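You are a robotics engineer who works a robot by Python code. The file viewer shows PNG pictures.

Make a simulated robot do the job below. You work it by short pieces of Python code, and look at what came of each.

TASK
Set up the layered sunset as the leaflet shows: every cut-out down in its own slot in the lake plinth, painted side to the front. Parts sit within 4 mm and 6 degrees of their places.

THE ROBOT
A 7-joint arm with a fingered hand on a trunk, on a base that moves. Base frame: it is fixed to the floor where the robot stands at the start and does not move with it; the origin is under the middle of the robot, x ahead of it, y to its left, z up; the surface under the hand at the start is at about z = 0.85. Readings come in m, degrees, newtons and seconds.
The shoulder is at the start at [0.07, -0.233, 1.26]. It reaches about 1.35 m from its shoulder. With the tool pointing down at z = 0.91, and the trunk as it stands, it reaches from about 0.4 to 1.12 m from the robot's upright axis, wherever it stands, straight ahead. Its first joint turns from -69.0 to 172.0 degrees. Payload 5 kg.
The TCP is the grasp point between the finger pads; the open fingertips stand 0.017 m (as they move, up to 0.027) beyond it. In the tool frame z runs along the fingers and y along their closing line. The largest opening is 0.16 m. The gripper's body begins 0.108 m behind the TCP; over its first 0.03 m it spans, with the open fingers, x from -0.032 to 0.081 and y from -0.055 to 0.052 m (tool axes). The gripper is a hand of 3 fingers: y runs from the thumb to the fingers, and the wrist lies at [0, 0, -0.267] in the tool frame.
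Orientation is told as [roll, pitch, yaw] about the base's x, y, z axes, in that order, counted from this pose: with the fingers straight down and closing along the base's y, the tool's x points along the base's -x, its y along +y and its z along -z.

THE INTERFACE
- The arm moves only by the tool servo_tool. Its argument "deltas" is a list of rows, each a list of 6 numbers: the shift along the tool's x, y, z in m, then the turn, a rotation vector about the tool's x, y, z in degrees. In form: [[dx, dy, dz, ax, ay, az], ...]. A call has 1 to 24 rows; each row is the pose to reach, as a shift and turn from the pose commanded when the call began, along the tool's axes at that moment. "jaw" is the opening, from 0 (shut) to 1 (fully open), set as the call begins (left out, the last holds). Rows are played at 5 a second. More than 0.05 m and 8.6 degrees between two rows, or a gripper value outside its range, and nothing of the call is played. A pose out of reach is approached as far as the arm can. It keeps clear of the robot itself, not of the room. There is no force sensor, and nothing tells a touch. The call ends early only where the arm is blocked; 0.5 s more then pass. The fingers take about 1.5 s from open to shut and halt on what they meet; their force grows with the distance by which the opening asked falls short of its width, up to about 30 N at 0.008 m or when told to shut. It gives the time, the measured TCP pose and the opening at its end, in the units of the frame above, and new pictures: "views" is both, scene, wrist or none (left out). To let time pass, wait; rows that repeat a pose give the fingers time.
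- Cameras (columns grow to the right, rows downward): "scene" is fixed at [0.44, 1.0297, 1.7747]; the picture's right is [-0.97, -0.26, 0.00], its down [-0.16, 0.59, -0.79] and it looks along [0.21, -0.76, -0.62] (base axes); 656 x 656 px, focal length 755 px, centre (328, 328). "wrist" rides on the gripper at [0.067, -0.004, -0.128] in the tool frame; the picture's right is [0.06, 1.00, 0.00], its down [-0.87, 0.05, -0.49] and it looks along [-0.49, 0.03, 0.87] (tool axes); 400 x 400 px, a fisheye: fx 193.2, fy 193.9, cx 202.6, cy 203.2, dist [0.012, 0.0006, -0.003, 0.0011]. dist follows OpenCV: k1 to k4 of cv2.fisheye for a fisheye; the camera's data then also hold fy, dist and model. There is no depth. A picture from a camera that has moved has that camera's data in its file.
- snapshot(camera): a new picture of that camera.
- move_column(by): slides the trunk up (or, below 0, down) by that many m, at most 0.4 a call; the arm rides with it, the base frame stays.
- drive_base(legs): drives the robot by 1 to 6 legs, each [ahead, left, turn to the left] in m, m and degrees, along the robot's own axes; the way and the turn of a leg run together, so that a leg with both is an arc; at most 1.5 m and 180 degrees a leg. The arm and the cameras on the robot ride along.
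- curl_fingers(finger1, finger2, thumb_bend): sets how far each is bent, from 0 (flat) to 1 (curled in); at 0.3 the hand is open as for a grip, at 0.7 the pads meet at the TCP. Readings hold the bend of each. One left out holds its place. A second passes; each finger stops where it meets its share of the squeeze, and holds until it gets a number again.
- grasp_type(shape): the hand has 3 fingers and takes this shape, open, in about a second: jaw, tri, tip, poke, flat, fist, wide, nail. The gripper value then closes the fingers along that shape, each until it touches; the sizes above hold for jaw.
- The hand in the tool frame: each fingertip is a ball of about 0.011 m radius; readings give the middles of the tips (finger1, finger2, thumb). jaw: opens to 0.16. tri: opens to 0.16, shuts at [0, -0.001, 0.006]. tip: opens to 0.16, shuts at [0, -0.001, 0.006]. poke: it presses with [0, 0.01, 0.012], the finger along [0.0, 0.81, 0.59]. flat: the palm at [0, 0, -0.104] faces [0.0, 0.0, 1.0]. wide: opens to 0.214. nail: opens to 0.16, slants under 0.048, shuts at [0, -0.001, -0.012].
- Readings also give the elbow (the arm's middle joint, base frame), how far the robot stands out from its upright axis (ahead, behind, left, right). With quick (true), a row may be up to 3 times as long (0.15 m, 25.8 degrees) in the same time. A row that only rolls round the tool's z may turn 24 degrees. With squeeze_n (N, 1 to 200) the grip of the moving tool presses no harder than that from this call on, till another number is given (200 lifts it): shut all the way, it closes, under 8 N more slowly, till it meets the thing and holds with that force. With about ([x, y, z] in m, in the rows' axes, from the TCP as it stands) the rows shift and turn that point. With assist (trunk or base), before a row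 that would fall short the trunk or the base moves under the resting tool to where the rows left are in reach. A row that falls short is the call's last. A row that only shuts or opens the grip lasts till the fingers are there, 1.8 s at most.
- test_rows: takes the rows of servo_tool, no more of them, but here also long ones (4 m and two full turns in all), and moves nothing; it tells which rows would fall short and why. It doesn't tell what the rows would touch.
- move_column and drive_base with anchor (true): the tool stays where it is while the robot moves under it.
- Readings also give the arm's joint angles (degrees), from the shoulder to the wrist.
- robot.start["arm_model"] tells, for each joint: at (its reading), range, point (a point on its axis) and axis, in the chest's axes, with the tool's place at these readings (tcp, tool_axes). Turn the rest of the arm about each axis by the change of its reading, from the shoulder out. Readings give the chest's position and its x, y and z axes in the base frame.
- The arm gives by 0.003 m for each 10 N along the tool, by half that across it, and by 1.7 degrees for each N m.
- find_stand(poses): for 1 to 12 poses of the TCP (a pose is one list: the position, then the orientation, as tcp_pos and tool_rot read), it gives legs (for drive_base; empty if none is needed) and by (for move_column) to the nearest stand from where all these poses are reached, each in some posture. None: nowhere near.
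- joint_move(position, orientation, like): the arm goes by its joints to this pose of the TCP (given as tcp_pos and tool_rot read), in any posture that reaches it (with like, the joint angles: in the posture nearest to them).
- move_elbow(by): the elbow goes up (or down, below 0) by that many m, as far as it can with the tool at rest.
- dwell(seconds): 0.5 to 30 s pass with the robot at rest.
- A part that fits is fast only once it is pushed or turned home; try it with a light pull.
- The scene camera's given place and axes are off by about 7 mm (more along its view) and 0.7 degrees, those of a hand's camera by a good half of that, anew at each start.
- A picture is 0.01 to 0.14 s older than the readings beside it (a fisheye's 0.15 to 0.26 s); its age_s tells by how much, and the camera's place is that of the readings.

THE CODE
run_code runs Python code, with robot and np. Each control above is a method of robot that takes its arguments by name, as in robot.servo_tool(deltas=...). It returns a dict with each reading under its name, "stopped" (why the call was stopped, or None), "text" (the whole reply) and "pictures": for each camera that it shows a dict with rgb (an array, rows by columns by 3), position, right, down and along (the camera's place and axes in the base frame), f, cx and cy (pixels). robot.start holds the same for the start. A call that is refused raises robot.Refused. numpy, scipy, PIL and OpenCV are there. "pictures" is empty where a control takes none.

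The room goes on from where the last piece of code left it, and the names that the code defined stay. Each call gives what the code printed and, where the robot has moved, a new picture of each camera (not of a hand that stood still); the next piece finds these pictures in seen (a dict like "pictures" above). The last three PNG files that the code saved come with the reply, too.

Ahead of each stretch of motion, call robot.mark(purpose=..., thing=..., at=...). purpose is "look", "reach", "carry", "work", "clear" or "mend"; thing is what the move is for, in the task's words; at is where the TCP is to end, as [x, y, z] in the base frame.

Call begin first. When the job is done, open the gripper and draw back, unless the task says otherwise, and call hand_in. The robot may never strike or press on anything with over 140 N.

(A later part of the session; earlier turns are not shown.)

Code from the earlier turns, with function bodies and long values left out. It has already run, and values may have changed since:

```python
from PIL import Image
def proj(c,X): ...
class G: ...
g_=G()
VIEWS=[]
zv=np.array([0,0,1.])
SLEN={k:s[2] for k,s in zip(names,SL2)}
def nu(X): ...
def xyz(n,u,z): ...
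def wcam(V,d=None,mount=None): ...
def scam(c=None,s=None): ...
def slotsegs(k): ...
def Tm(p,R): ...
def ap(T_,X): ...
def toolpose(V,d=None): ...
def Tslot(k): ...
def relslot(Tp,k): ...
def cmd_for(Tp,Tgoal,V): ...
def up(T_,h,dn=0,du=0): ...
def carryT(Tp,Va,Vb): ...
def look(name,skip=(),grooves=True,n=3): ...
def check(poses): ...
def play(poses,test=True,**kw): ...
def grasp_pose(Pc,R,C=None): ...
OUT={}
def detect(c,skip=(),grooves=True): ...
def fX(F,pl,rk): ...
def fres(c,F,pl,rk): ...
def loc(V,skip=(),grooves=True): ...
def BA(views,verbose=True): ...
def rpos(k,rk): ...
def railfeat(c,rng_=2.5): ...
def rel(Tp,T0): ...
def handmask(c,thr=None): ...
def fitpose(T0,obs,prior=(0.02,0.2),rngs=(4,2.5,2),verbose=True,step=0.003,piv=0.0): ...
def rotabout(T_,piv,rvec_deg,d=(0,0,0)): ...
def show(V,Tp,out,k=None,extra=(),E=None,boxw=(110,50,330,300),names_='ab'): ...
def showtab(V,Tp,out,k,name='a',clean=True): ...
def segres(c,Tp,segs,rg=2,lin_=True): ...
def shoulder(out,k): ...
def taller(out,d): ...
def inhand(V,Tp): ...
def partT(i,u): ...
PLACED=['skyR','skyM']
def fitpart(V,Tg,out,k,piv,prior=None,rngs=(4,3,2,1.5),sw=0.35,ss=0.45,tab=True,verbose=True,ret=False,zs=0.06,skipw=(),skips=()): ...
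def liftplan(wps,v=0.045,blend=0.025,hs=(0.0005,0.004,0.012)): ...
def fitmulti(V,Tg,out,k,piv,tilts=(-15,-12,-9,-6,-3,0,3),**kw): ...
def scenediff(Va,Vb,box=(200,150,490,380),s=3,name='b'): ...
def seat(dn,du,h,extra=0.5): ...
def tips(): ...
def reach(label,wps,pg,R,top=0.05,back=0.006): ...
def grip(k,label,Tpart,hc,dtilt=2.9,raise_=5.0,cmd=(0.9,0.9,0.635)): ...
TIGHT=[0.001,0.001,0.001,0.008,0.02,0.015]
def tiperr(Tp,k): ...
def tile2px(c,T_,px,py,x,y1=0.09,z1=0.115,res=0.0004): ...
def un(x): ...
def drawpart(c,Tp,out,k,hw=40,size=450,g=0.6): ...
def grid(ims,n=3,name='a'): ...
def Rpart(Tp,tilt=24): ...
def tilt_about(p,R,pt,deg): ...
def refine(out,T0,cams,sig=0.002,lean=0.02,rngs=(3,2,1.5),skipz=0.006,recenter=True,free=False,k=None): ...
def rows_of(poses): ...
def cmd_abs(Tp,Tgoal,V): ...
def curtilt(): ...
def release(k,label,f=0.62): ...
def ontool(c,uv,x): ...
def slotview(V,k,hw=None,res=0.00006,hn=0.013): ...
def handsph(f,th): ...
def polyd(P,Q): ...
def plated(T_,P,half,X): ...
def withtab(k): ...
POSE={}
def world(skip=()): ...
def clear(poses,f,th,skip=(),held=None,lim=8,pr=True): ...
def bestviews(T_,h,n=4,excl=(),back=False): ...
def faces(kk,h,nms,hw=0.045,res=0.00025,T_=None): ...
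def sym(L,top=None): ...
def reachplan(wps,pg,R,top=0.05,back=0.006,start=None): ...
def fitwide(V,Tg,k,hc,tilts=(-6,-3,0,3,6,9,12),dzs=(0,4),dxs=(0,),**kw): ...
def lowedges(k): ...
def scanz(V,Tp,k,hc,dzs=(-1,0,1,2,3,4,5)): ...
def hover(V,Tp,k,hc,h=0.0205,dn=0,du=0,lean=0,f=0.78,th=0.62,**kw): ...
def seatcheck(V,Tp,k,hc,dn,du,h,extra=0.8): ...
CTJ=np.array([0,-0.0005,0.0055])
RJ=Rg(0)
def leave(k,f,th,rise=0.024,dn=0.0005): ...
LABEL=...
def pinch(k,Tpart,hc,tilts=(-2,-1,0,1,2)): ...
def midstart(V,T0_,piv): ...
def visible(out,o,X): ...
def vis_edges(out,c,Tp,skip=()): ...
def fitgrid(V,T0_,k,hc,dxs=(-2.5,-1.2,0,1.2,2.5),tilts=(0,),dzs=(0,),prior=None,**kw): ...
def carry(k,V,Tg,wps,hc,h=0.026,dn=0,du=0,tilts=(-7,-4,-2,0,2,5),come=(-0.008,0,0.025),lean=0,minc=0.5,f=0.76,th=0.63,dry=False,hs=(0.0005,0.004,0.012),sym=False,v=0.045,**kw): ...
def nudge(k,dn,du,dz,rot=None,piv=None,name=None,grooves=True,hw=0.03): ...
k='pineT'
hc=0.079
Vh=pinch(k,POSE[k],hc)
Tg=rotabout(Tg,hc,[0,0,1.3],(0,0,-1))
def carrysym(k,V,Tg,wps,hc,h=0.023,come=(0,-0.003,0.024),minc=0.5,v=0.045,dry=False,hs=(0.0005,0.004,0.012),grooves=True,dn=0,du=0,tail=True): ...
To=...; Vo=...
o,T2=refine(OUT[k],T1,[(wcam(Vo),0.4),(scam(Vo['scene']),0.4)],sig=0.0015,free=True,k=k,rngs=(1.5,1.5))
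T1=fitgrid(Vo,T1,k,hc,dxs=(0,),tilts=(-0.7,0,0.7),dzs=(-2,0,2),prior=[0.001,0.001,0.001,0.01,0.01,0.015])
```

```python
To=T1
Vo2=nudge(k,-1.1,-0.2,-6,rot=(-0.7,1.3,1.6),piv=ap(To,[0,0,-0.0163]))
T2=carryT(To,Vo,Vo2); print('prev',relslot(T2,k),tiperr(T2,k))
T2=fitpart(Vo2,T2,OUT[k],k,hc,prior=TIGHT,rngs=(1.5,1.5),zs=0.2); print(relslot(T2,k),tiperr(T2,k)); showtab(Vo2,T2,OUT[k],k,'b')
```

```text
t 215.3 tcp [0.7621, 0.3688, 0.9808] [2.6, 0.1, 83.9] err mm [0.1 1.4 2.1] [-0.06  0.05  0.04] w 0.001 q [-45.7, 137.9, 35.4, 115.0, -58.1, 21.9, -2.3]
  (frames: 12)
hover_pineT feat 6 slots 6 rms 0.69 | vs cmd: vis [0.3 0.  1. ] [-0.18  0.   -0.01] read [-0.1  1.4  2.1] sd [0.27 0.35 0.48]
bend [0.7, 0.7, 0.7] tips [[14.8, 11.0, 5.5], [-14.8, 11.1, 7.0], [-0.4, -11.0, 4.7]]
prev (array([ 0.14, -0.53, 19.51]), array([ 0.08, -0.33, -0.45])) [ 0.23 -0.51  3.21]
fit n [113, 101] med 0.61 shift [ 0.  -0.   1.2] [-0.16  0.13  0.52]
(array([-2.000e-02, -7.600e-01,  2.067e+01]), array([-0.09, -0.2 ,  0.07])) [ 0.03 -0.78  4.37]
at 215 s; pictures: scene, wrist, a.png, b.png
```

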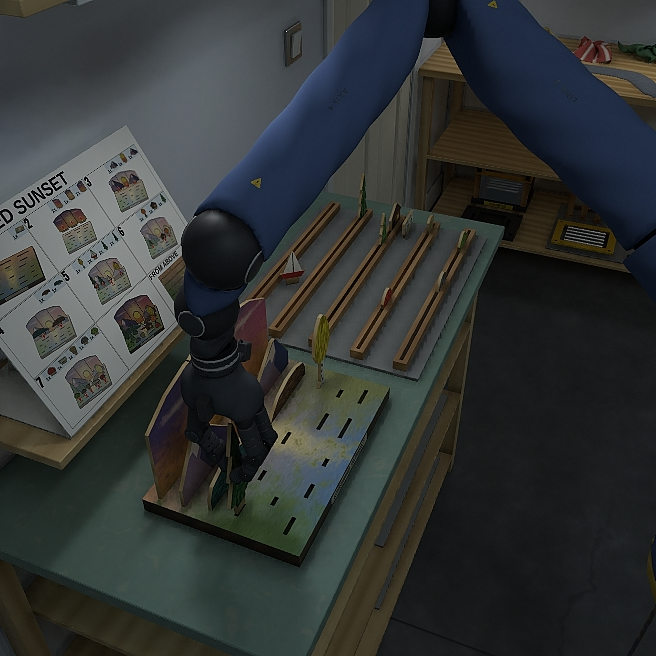

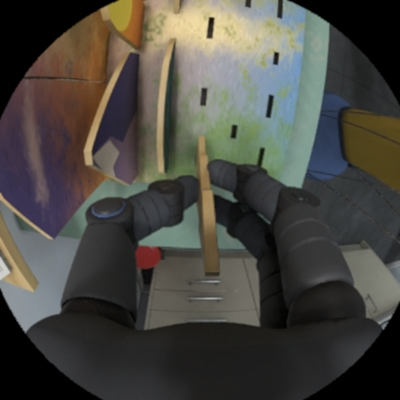

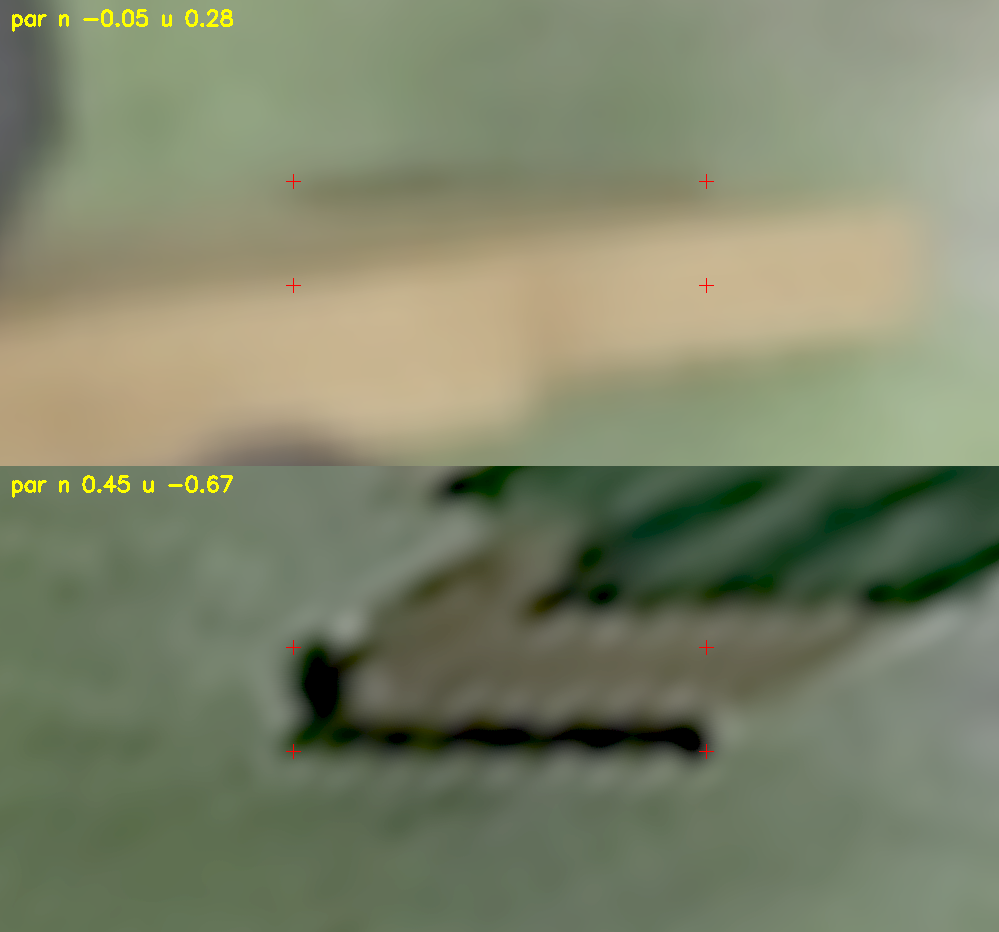

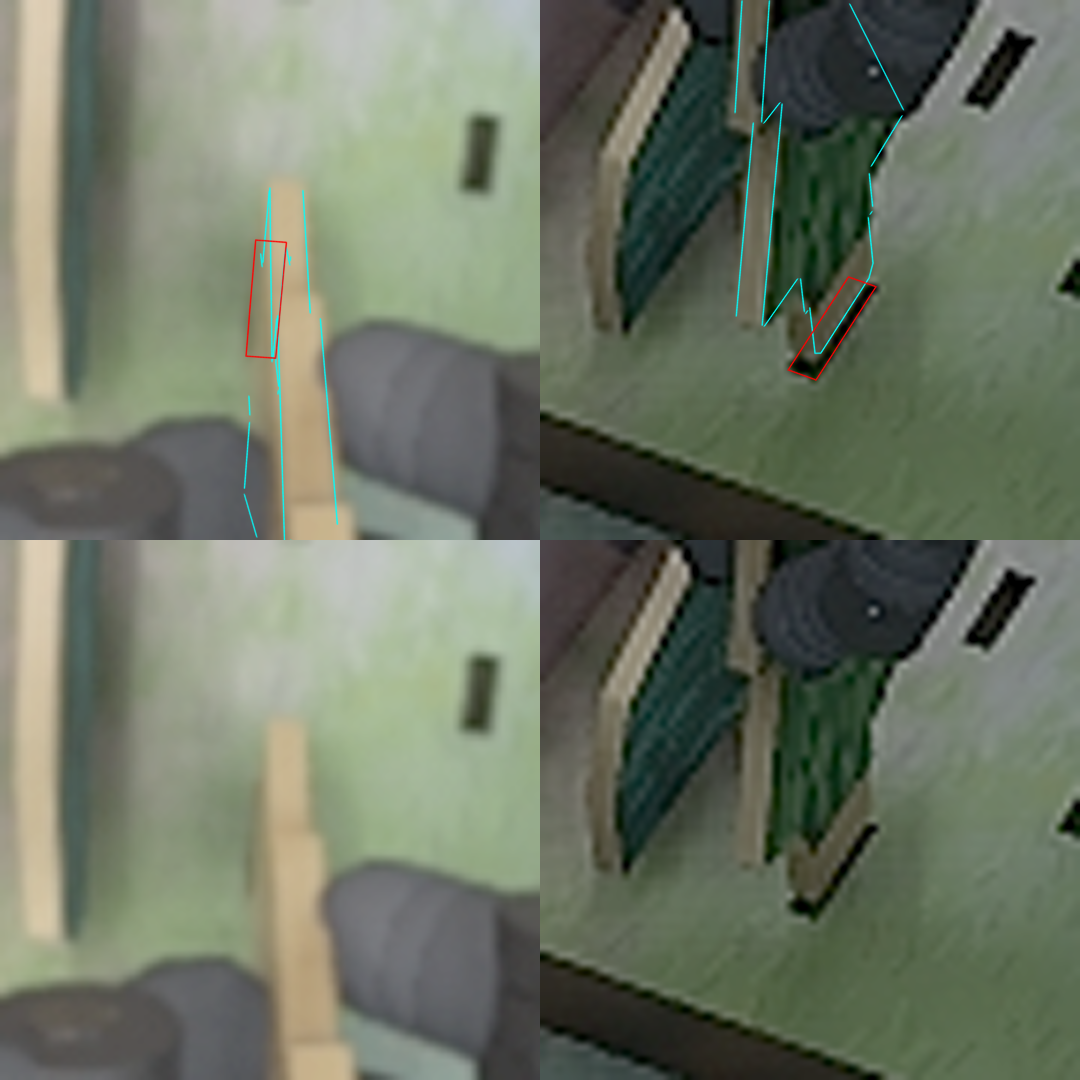

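```python
def seatsym(V,Tp,k,dn,du,h,extra=1.0):
    seat(dn,du,h,extra); Vn=look('in_'+k,skip=PLACED+[k]); tips()
    Tn=carryT(Tp,V,Vn); print('carried REL',relslot(Tn,k))
    show(Vn,Tslot(k),OUT[k],k,slotsegs(k),names_='a'); hw=max(abs(p[0]) for p in OUT[k])*1e-3+0.012
    Image.fromarray(slotview(Vn,k,hw=hw,res=hw/500,hn=0.015)).save('b.png'); return Vn,Tn
Vi,Ti=seatsym(Vo2,T2,k,0.3,0.2,20.7)
```

```text
t 217.0 tcp [0.7615, 0.367, 0.9609] [2.6, 0.2, 83.8] err mm [-0.8 -0.5  3.9] [-0.16  0.06 -0.06] w 0.0018 q [-47.3, 137.9, 34.8, 115.0, -56.8, 20.3, -2.2]
  (frames: 12)
in_pineT feat 9 slots 9 rms 0.82 | vs cmd: vis [-0.3 -0.1  4.1] [-0.18  0.01  0.02] read [-0.7 -0.7  3.9] sd [0.23 0.29 0.42]
bend [0.7, 0.7, 0.7] tips [[14.8, 11.0, 5.5], [-14.9, 11.3, 6.7], [-0.2, -11.7, 3.3]]
carried REL (array([-0.36, -0.67,  2.12]), array([-0.09, -0.19,  0.11]))
at 217 s; pictures: scene, wrist, a.png, b.png
```

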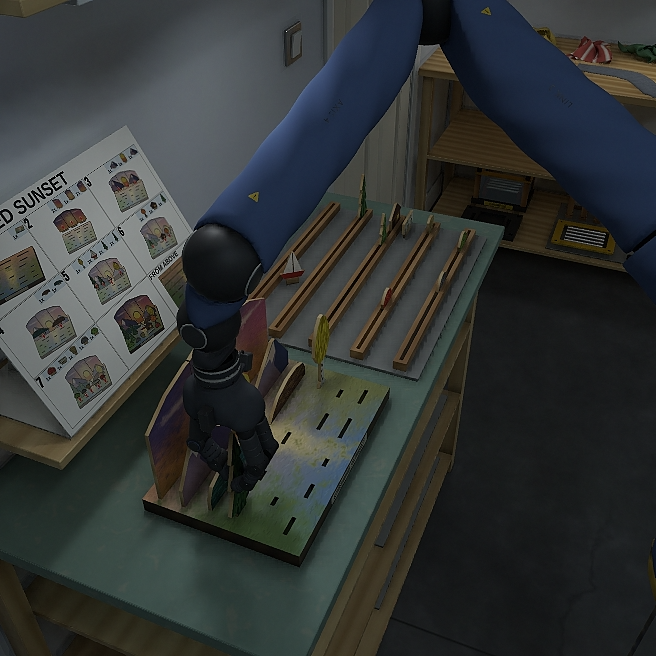

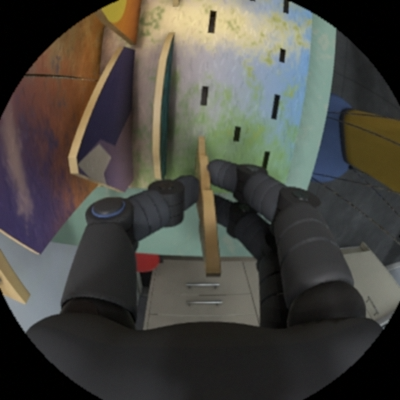

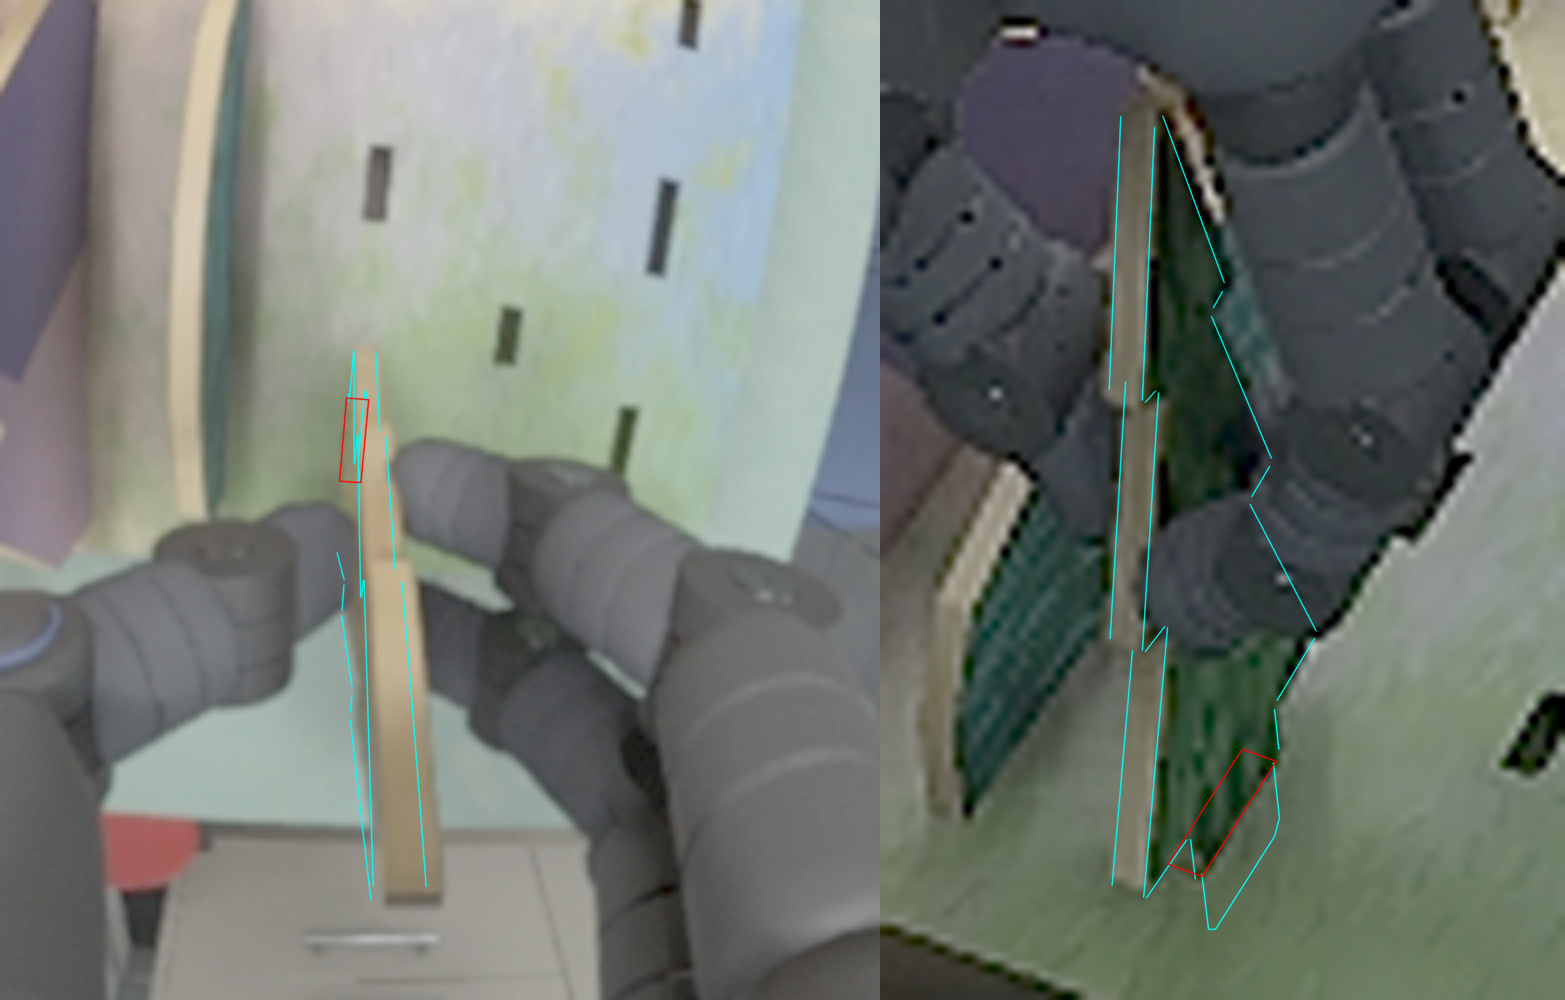

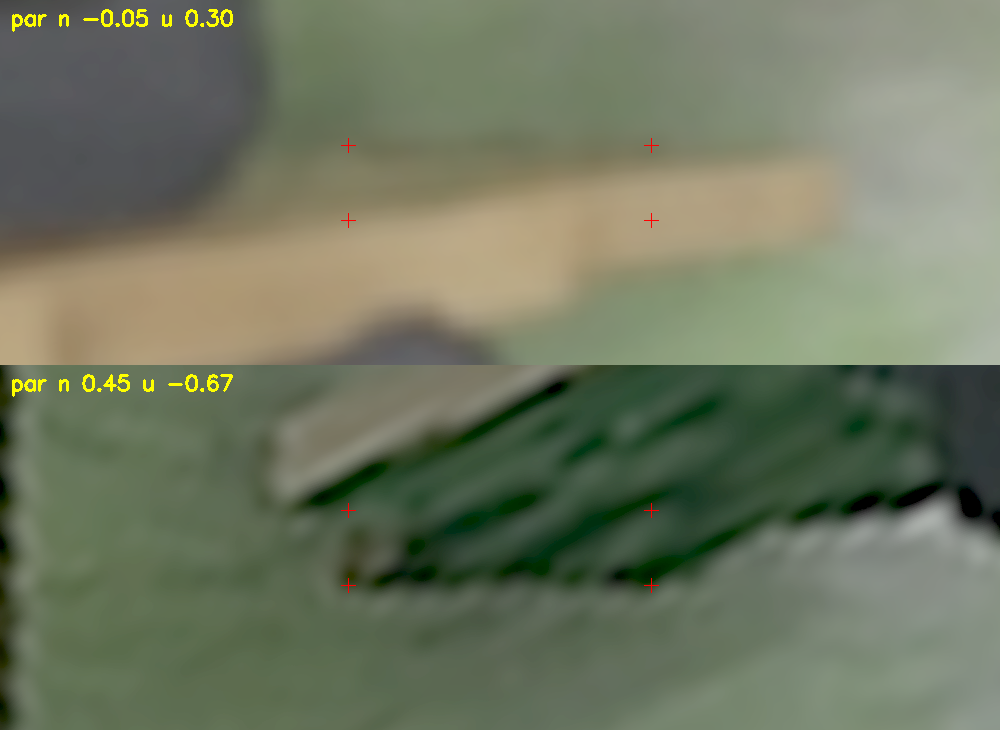

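```python
PLACED.append('pineT'); k='pineM'; VN={V['name']:V for V in VIEWS}
OUT[k]=sym([(12,0),(12,8),(25,9),(12,45),(17,47),(7,79),(12,80),(1,114)])
cams=[(wcam(VN['preA']),0.4),(wcam(VN['way5']),0.5),(scam(VN['over_birch']['scene']),0.4),(wcam(VN['atBrown']),0.4),(wcam(VN['start']),0.6),(wcam(VN['held_mtnB']),0.4)]
def multifit(k,T00,cams,lns=(-3,-1.5,0,1.5,3),dus=(-2,0,2),dzs=(0,),prior=[0.0005,0.002,0.001,0.005,0.02,0.005]):
    res=[]
    for ln in lns:
      for du in dus:
       for dz in dzs:
        T0_=rotabout(T00,-0.005,[0,ln,0],(0,du,dz))
        T1,E=fitpose(T0_,[(c,vis_edges(OUT[k],c,T0_),s) for c,s in cams],prior=prior,rngs=(2.5,1.5,1.5),verbose=False)
        res.append((np.mean(np.concatenate([np.log1p((((proj(c,ap(T1,X))-q)*n).sum(1)/sg)**2) for c,X,q,n,sg in E])),ln,du,T1))
    res.sort(key=lambda r:r[0]); print([(round(float(r[0]),2),r[1],r[2],rel(r[3],T00)) for r in res[:3]]); return res[0][3]
TP=multifit(k,POSE[k],cams)
grid([drawpart(c,TP,OUT[k],k,hw) for (c,_),hw in zip(cams,(45,40,32,45,35,45))])
for hc_ in(0.030,0.051,0.053):
    pe,_=grasp_pose(ap(Tslot(k),[0,0,hc_]),RJ,CTJ)
    for f in(0.69,0.66,0.625): clear([(pe,RJ),(pe+0.09*zv,RJ)],f,f,skip=[k])
```

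```text
[(0.74, -1.5, 2, (array([0.31, 1.04, 2.93]), array([-0.26, -0.4 , -0.14]))), (0.74, 0, 2, (array([0.31, 1.04, 2.92]), array([-0.25, -0.39, -0.14]))), (0.76, 1.5, -2, (array([0.52, 0.34, 0.7 ]), array([ 0.12,  0.06, -0.46])))]
clear f0.69 th0.69 {'teal': (-5.3, 'th middle', '0/23')}
clear f0.66 th0.66 {'teal': (-9.3, 'th middle', '0/23')}
clear f0.62 th0.62 {'mtnA': (5.8, 'th middle', '0/23'), 'teal': (-13.0, 'th distal', '0/23')}
clear f0.69 th0.69 {'teal': (7.9, 'th distal', '0/23')}
clear f0.66 th0.66 {'teal': (3.9, 'th distal', '0/23')}
clear f0.62 th0.62 {'teal': (-1.4, 'th distal', '0/23')}
clear f0.69 th0.69 {}
clear f0.66 th0.66 {'teal': (5.1, 'th distal', '0/23')}
clear f0.62 th0.62 {'teal': (-0.1, 'th distal', '0/23')}
at 217 s; pictures: a.png
```

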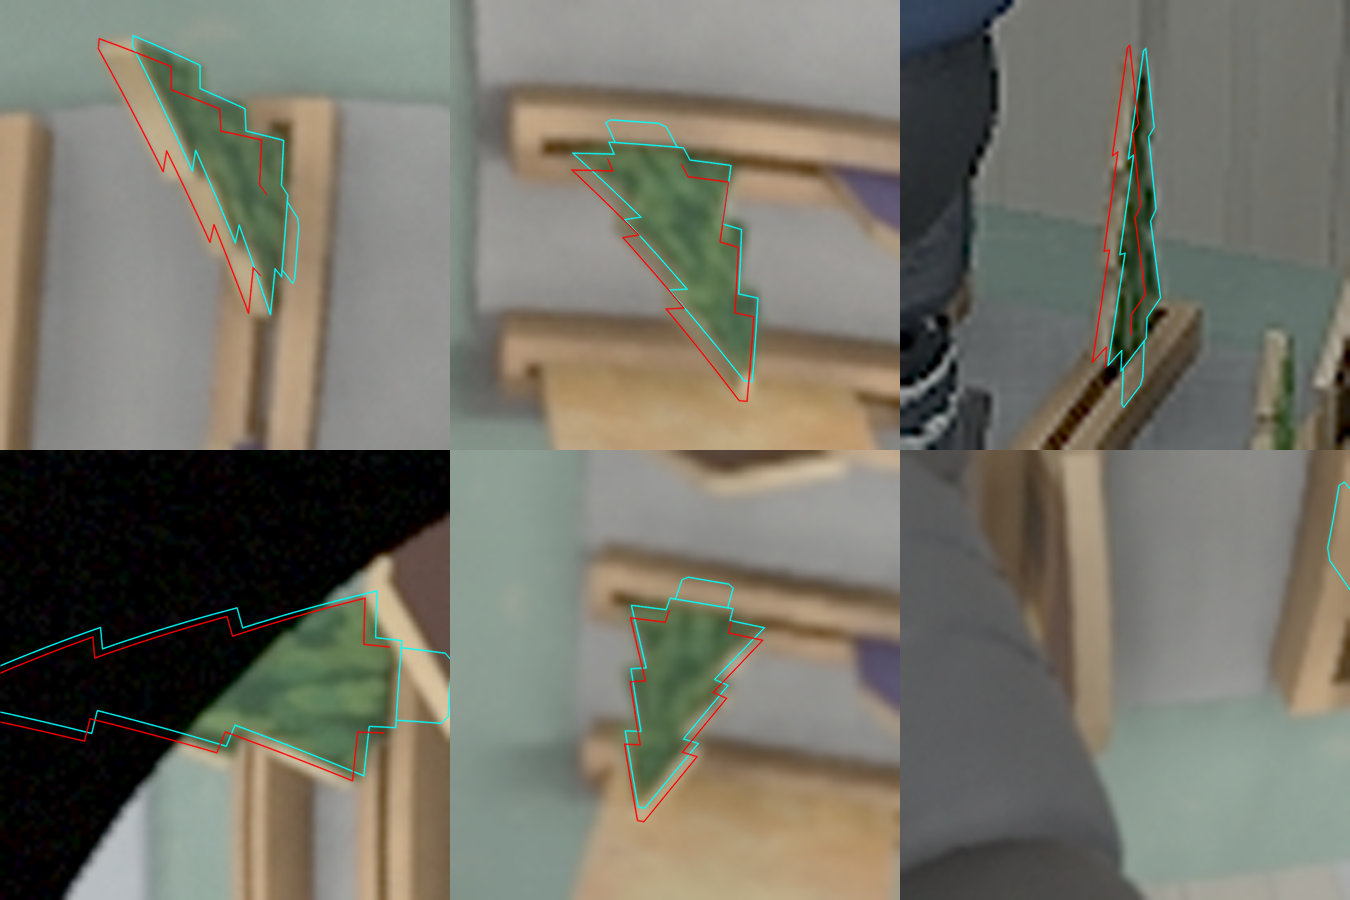

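```python
POSE[k]=up(TP,-0.0014); OUT[k]=sym([(12,0),(12,8),(25,9),(12,45),(17.5,46.5),(7,79),(12,80),(1,115)]); hc=0.052
def gosym(prev,k,wps,pg,R,top,jaw=0.2,nclear=3,f=0.625,minc=0.5,dry=False,jaw2=None):
    pl=[(g_.p,g_.R)]+reachplan(wps,pg,R,top=top,back=0)[:-4]
    hs=[top-0.012]; 
    while hs[-1]>0.004: hs.append(max(hs[-1]-min(0.026,hs[-1]*0.62),0))
    pl+=[(pg+h*zv,R) for h in hs[1:]]+[(pg,R)]
    c_=clear(pl[nclear-1:] if jaw2 else pl,f,f); print(len(pl),check(pl[1::2]+pl[-1:]))
    if dry or min([v[0] for v in c_.values()]+[9])<minc: print('NOT MOVED'); return None
    robot.mark(purpose='clear',thing=LABEL[prev],at=pl[nclear][0].tolist()); play(pl[:nclear+1],jaw=jaw,quiet=True)
    robot.mark(purpose='reach',thing=LABEL[k],at=pg.tolist()); play(pl[nclear+1:],**({'jaw':jaw2} if jaw2 else {})); tips()
    V=look('at_'+k,skip=PLACED); show(V,POSE[k],OUT[k],k); return V
def placedview(V,ks,name='b'):
    grid([drawpart(scam(V['scene']),Tslot(kk),OUT[kk],kk,int(max(30,max(p[1] for p in OUT[kk])*0.42)),600) for kk in ks],n=min(3,len(ks)),name=name)
pg,_=grasp_pose(ap(POSE[k],[0,0,hc]),RJ,CTJ); print(nu(pg))
V=gosym('pineT',k,[(g_.p+xyz(0,0,0.115),RJ),(xyz(0.71,0.38,1.085),RJ),(xyz(0.72,0.10,1.08),RJ),(xyz(0.835,-0.36,1.04),RJ)],pg,RJ,0.085,nclear=4)
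if V: placedview(V,['pineT'])
```

```text
[ 0.85732009 -0.41669858  0.93106087]
clear f0.62 th0.62 {}
31 (True, 'every row is in reach')
t 226.3 tcp [0.7932, -0.5328, 0.9301] [0.2, 0.2, 81.8] err mm [ 2.2 -0.8 -1. ] [-0.17  0.23 -0.2 ] w 0.0314 q [-46.9, 114.1, -25.3, 40.6, -32.8, 61.8, -70.6]
bend [0.62, 0.62, 0.62] tips [[15.4, 26.0, 6.5], [-14.7, 27.1, 6.9], [-0.1, -28.3, 4.7]]
  (frames: 12)
at_pineM feat 97 slots 0 rms 0.44 | vs cmd: vis [ 2.8 -0.2  0.3] [-0.23  0.07 -0.15] read [ 2.3 -0.5 -1. ] sd [0.25 0.14 0.35]
at 226 s; pictures: scene, wrist, a.png, b.png
```

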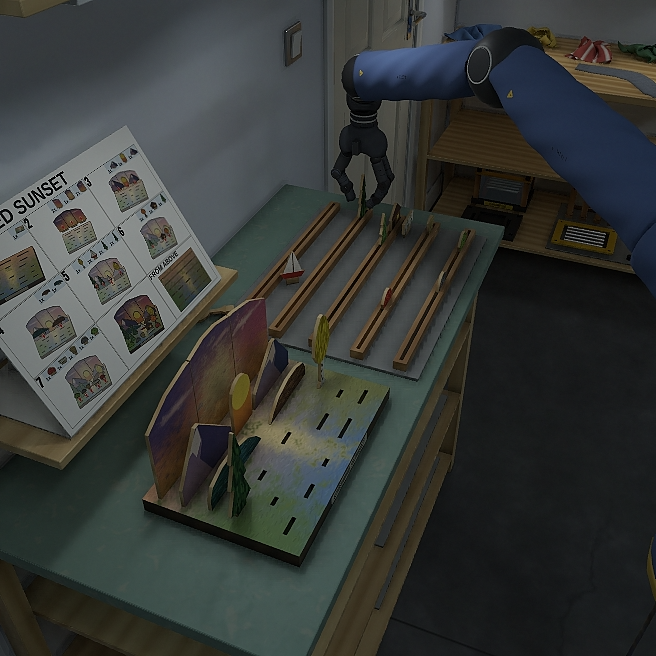

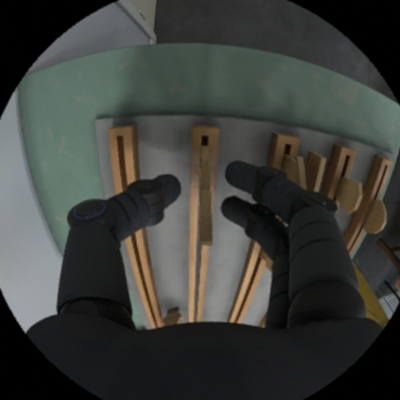

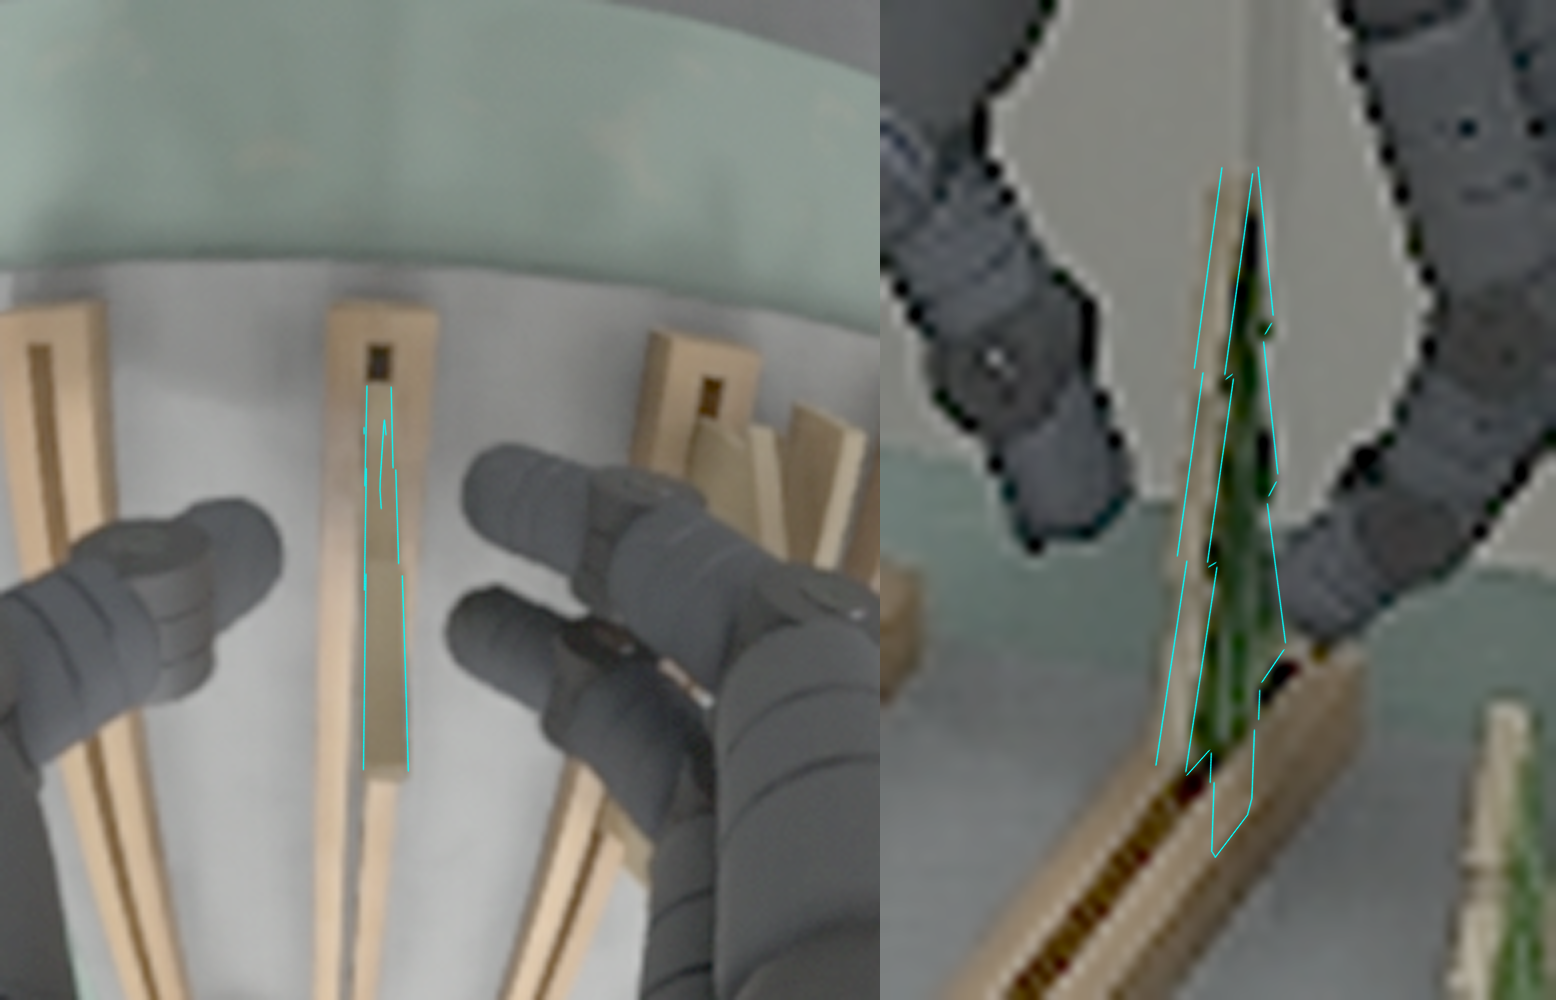

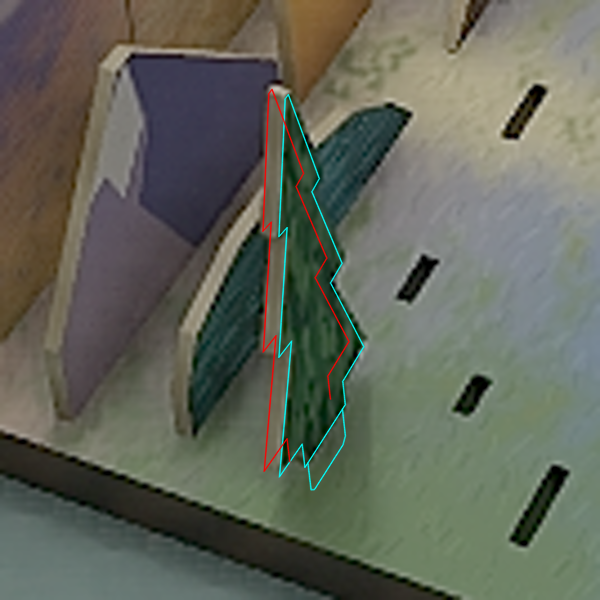

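```python
Vh=pinch(k,POSE[k],hc)
T0_=midstart(Vh,POSE[k],-0.005); T0_=rotabout(T0_,hc,[0,0,0],(-1.0,0,0))
Tg=fitgrid(Vh,T0_,k,hc,dxs=(-1,0,1),prior=[0.001,0.001,0.0007,0.01,0.01,0.01],tab=False); print(rel(Tg,POSE[k])); inhand(Vh,Tg); show(Vh,Tg,OUT[k],k)
```

```text
bend [0.7, 0.7, 0.69] tips [[15.5, 10.4, 6.4], [-15.0, 10.5, 5.8], [0.2, -13.4, 4.4]]
  (frames: 12)
held_pineM feat 90 slots 0 rms 0.87 | vs cmd: vis [ 2.3 -0.5 -1. ] [-0.32 -0.04 -0.17] read [ 1.5  1.2 -0.5] sd [0.27 0.16 0.36]
[(0.97, 0, 0, 0), (1.07, 1, 0, 0), (1.29, -1, 0, 0)]
fit n [22, 64] med 0.38 shift [0.1 0.  0.2] [ 0.29 -0.07 -0.46]
(array([-0.08,  1.67,  0.66]), array([ 0.73,  2.86, -1.49]))
in hand: tilt 2.5 yaw 0.7 C [-1.5 -0.8  1.2] h 54.7
at 229 s; pictures: scene, wrist, a.png
```

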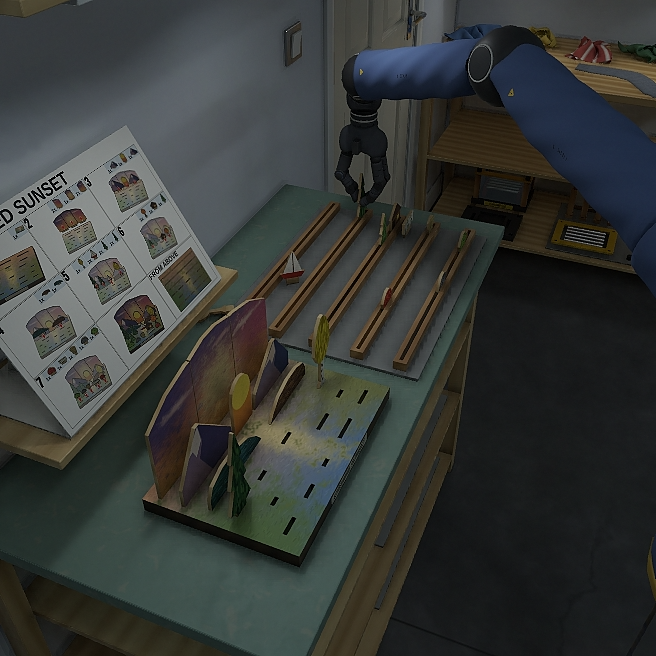

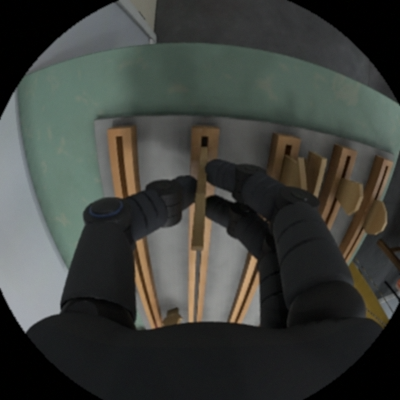

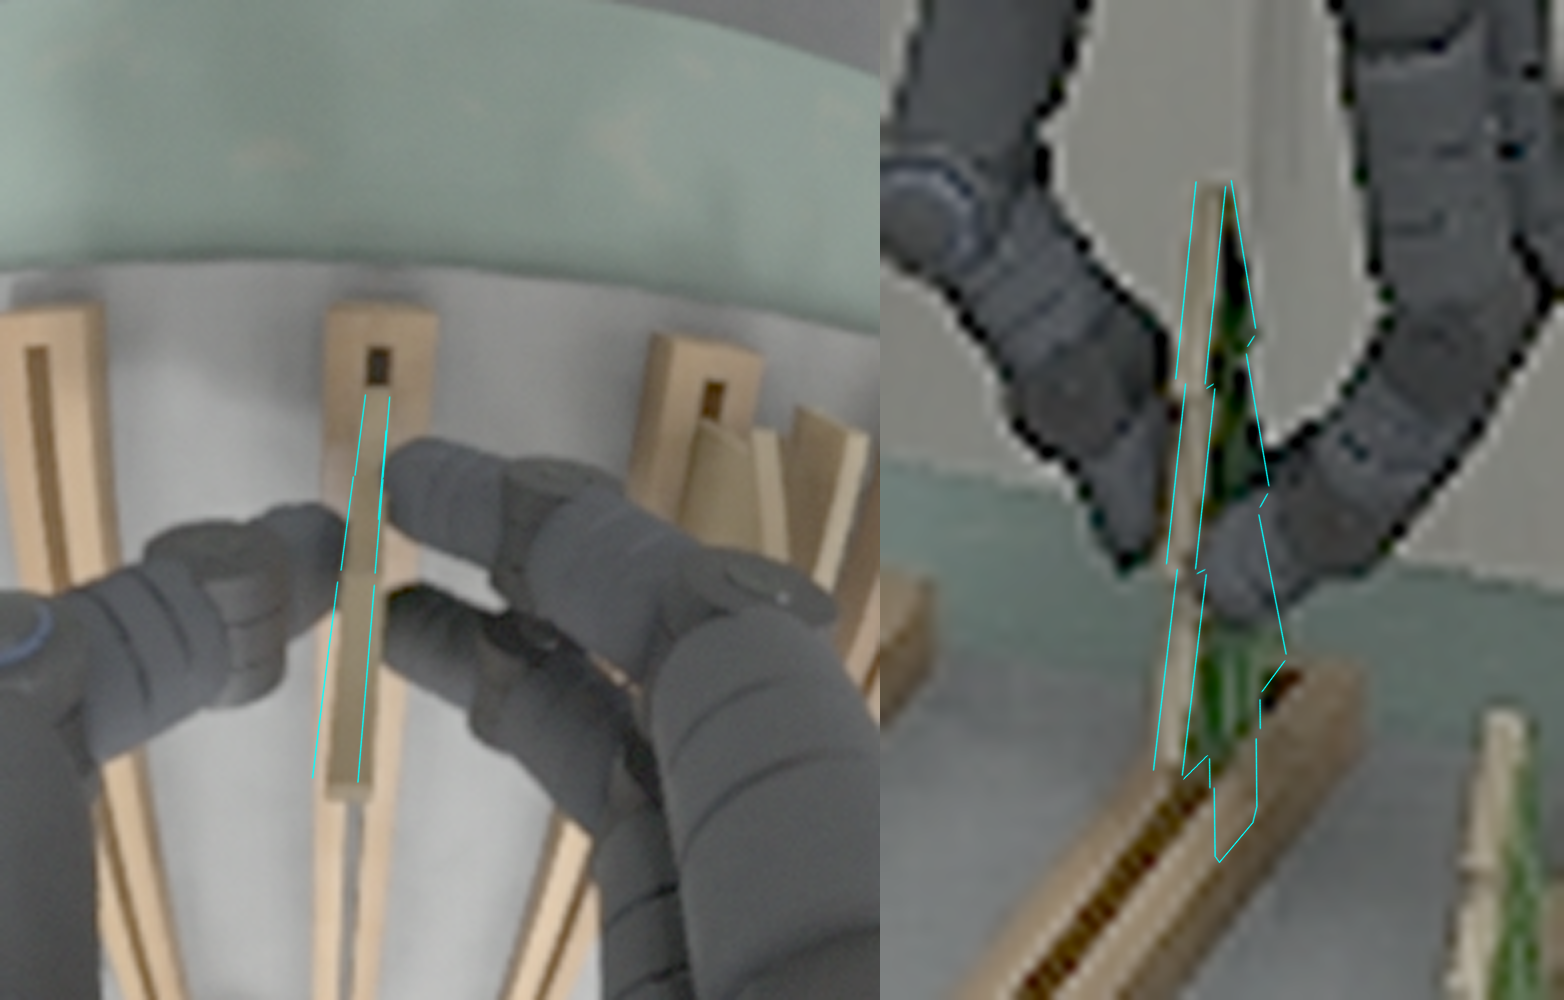

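```python
Tg=rotabout(Tg,hc,[0,-1.8,0.7],(-0.3,0,0))
Vo,To=carrysym(k,Vh,Tg,[(g_.p+xyz(0,0.003,0.06),g_.R),(xyz(0.82,-0.32,1.04),None),(xyz(0.675,0.09,1.062),None),(xyz(0.672,0.25,1.055),None),(xyz(0.697,0.375,1.005),None)],hc)
```

```text
clear f0.69 th0.69 {'rail3': (-8.6, 'PART', '0/239'), 'plinth': (4.9, 'PART', '239/239')}
t 236.9 tcp [0.7505, 0.2958, 0.957] [-0.5, 0.4, 82.7] err mm [ 1.4  0.6 -0.7] [0.09 0.15 0.07] w 0.0038 q [-40.4, 133.9, 25.9, 119.6, -54.8, 16.0, -4.2]
bend [0.7, 0.7, 0.69] tips [[15.5, 10.4, 6.4], [-15.0, 10.5, 5.8], [0.2, -13.4, 4.4]]
  (frames: 12)
over_pineM feat 9 slots 9 rms 0.88 | vs cmd: vis [0.8 1.3 0.6] [0.05 0.16 0.04] read [ 1.3  0.8 -0.7] sd [0.24 0.33 0.4 ]
prev-fit REL (array([-1.62,  2.18, 24.52]), array([0.37, 0.21, 0.21])) TIP [-1.68  2.29  8.22]
at 237 s; pictures: scene, wrist, b.png, a.png
```

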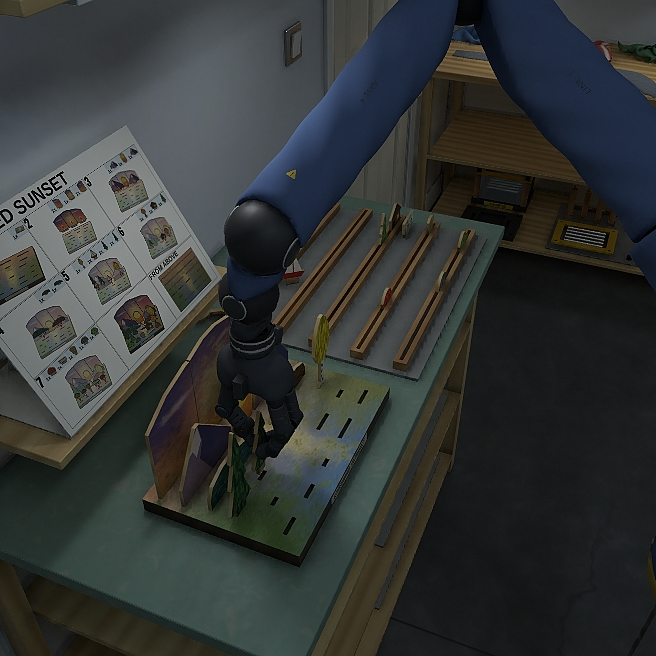

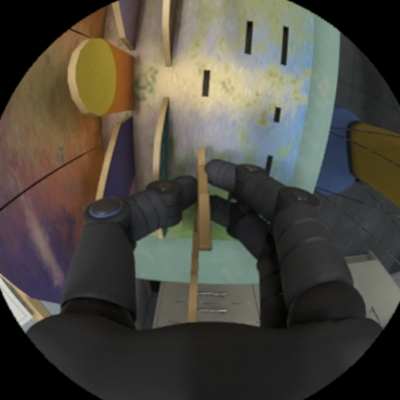

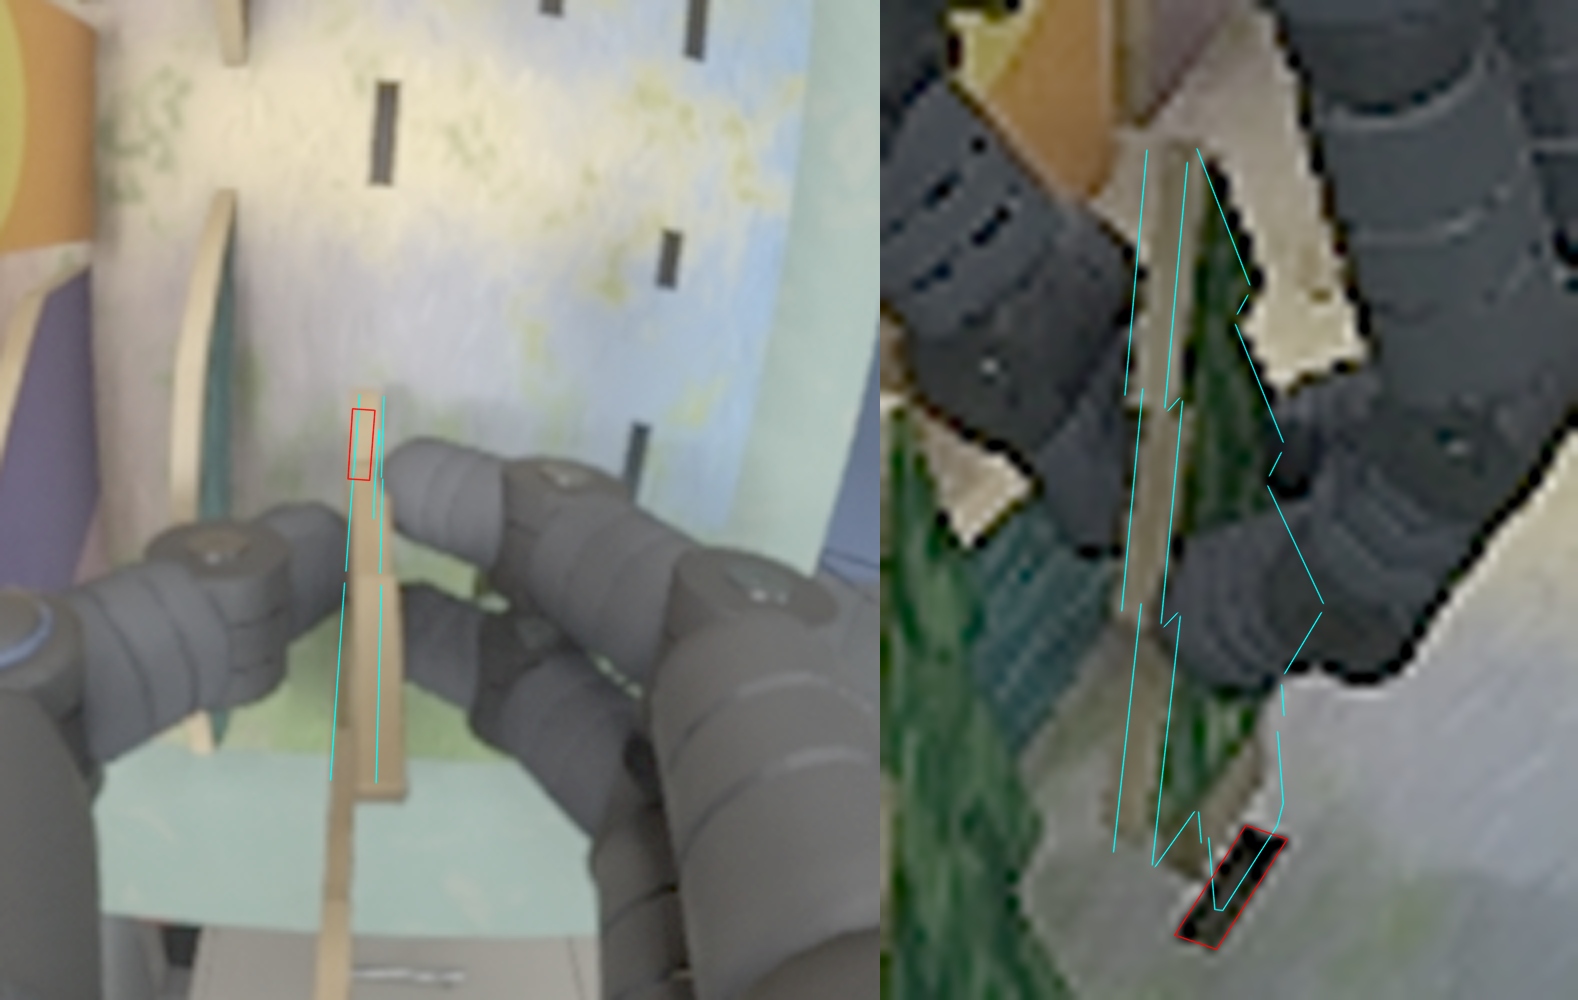

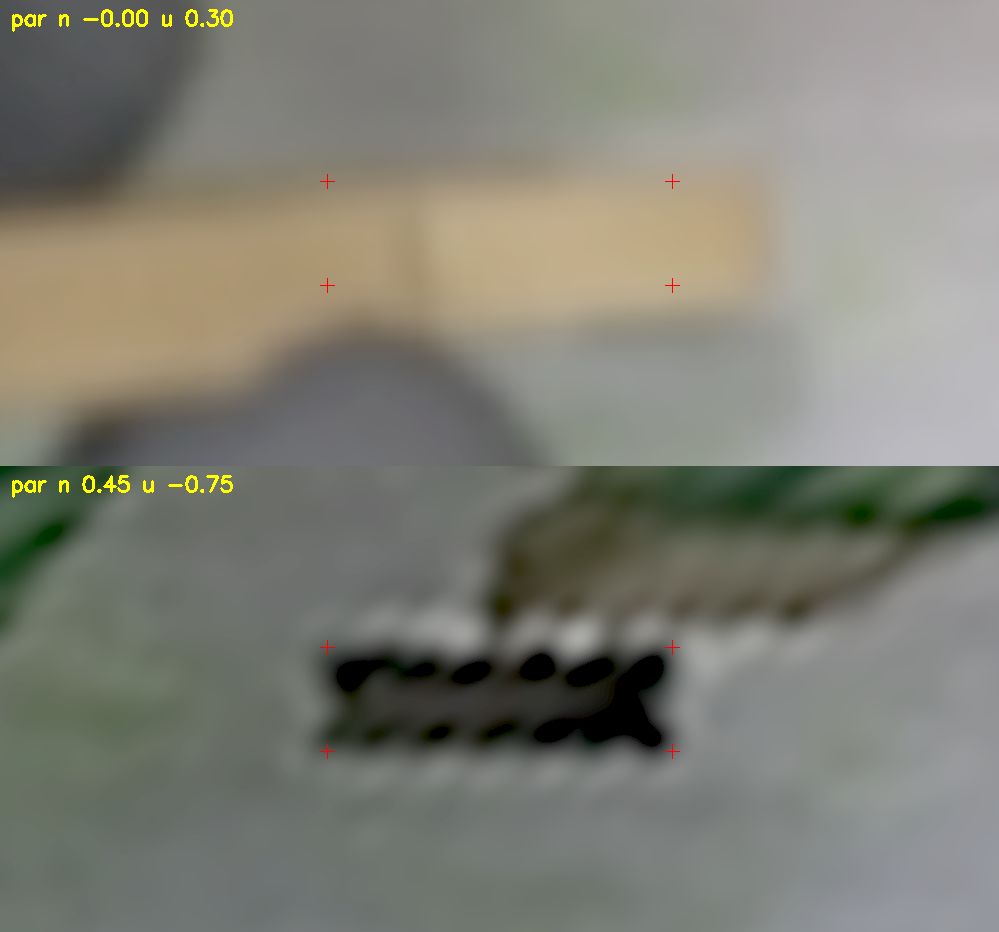

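```python
T1=fitgrid(Vo,To,k,hc,dxs=(-1,0),tilts=(-4,-3,-2),dzs=(0,2,4),prior=[0.001,0.001,0.001,0.01,0.01,0.015]); print(relslot(T1,k),tiperr(T1,k))
show(Vo,T1,OUT[k],k,slotsegs(k),names_='b'); showtab(Vo,T1,OUT[k],k,'c')
```

```text
[(1.08, 0, -2, 2), (1.09, -1, -2, 0), (1.1, 0, -2, 0), (1.12, -1, -2, 2), (1.2, 0, -3, 0), (1.24, 0, -2, 4), (1.24, -1, -2, 4)]
fit n [51, 63] med 0.51 shift [-0.1  0.3  0.8] [-0.24 -0.05  0.42]
(array([ 0.07,  2.08, 28.04]), array([-0.25, -2.48,  0.78])) [ 0.77  2.01 11.75]
at 237 s; pictures: b.png, c.png
```

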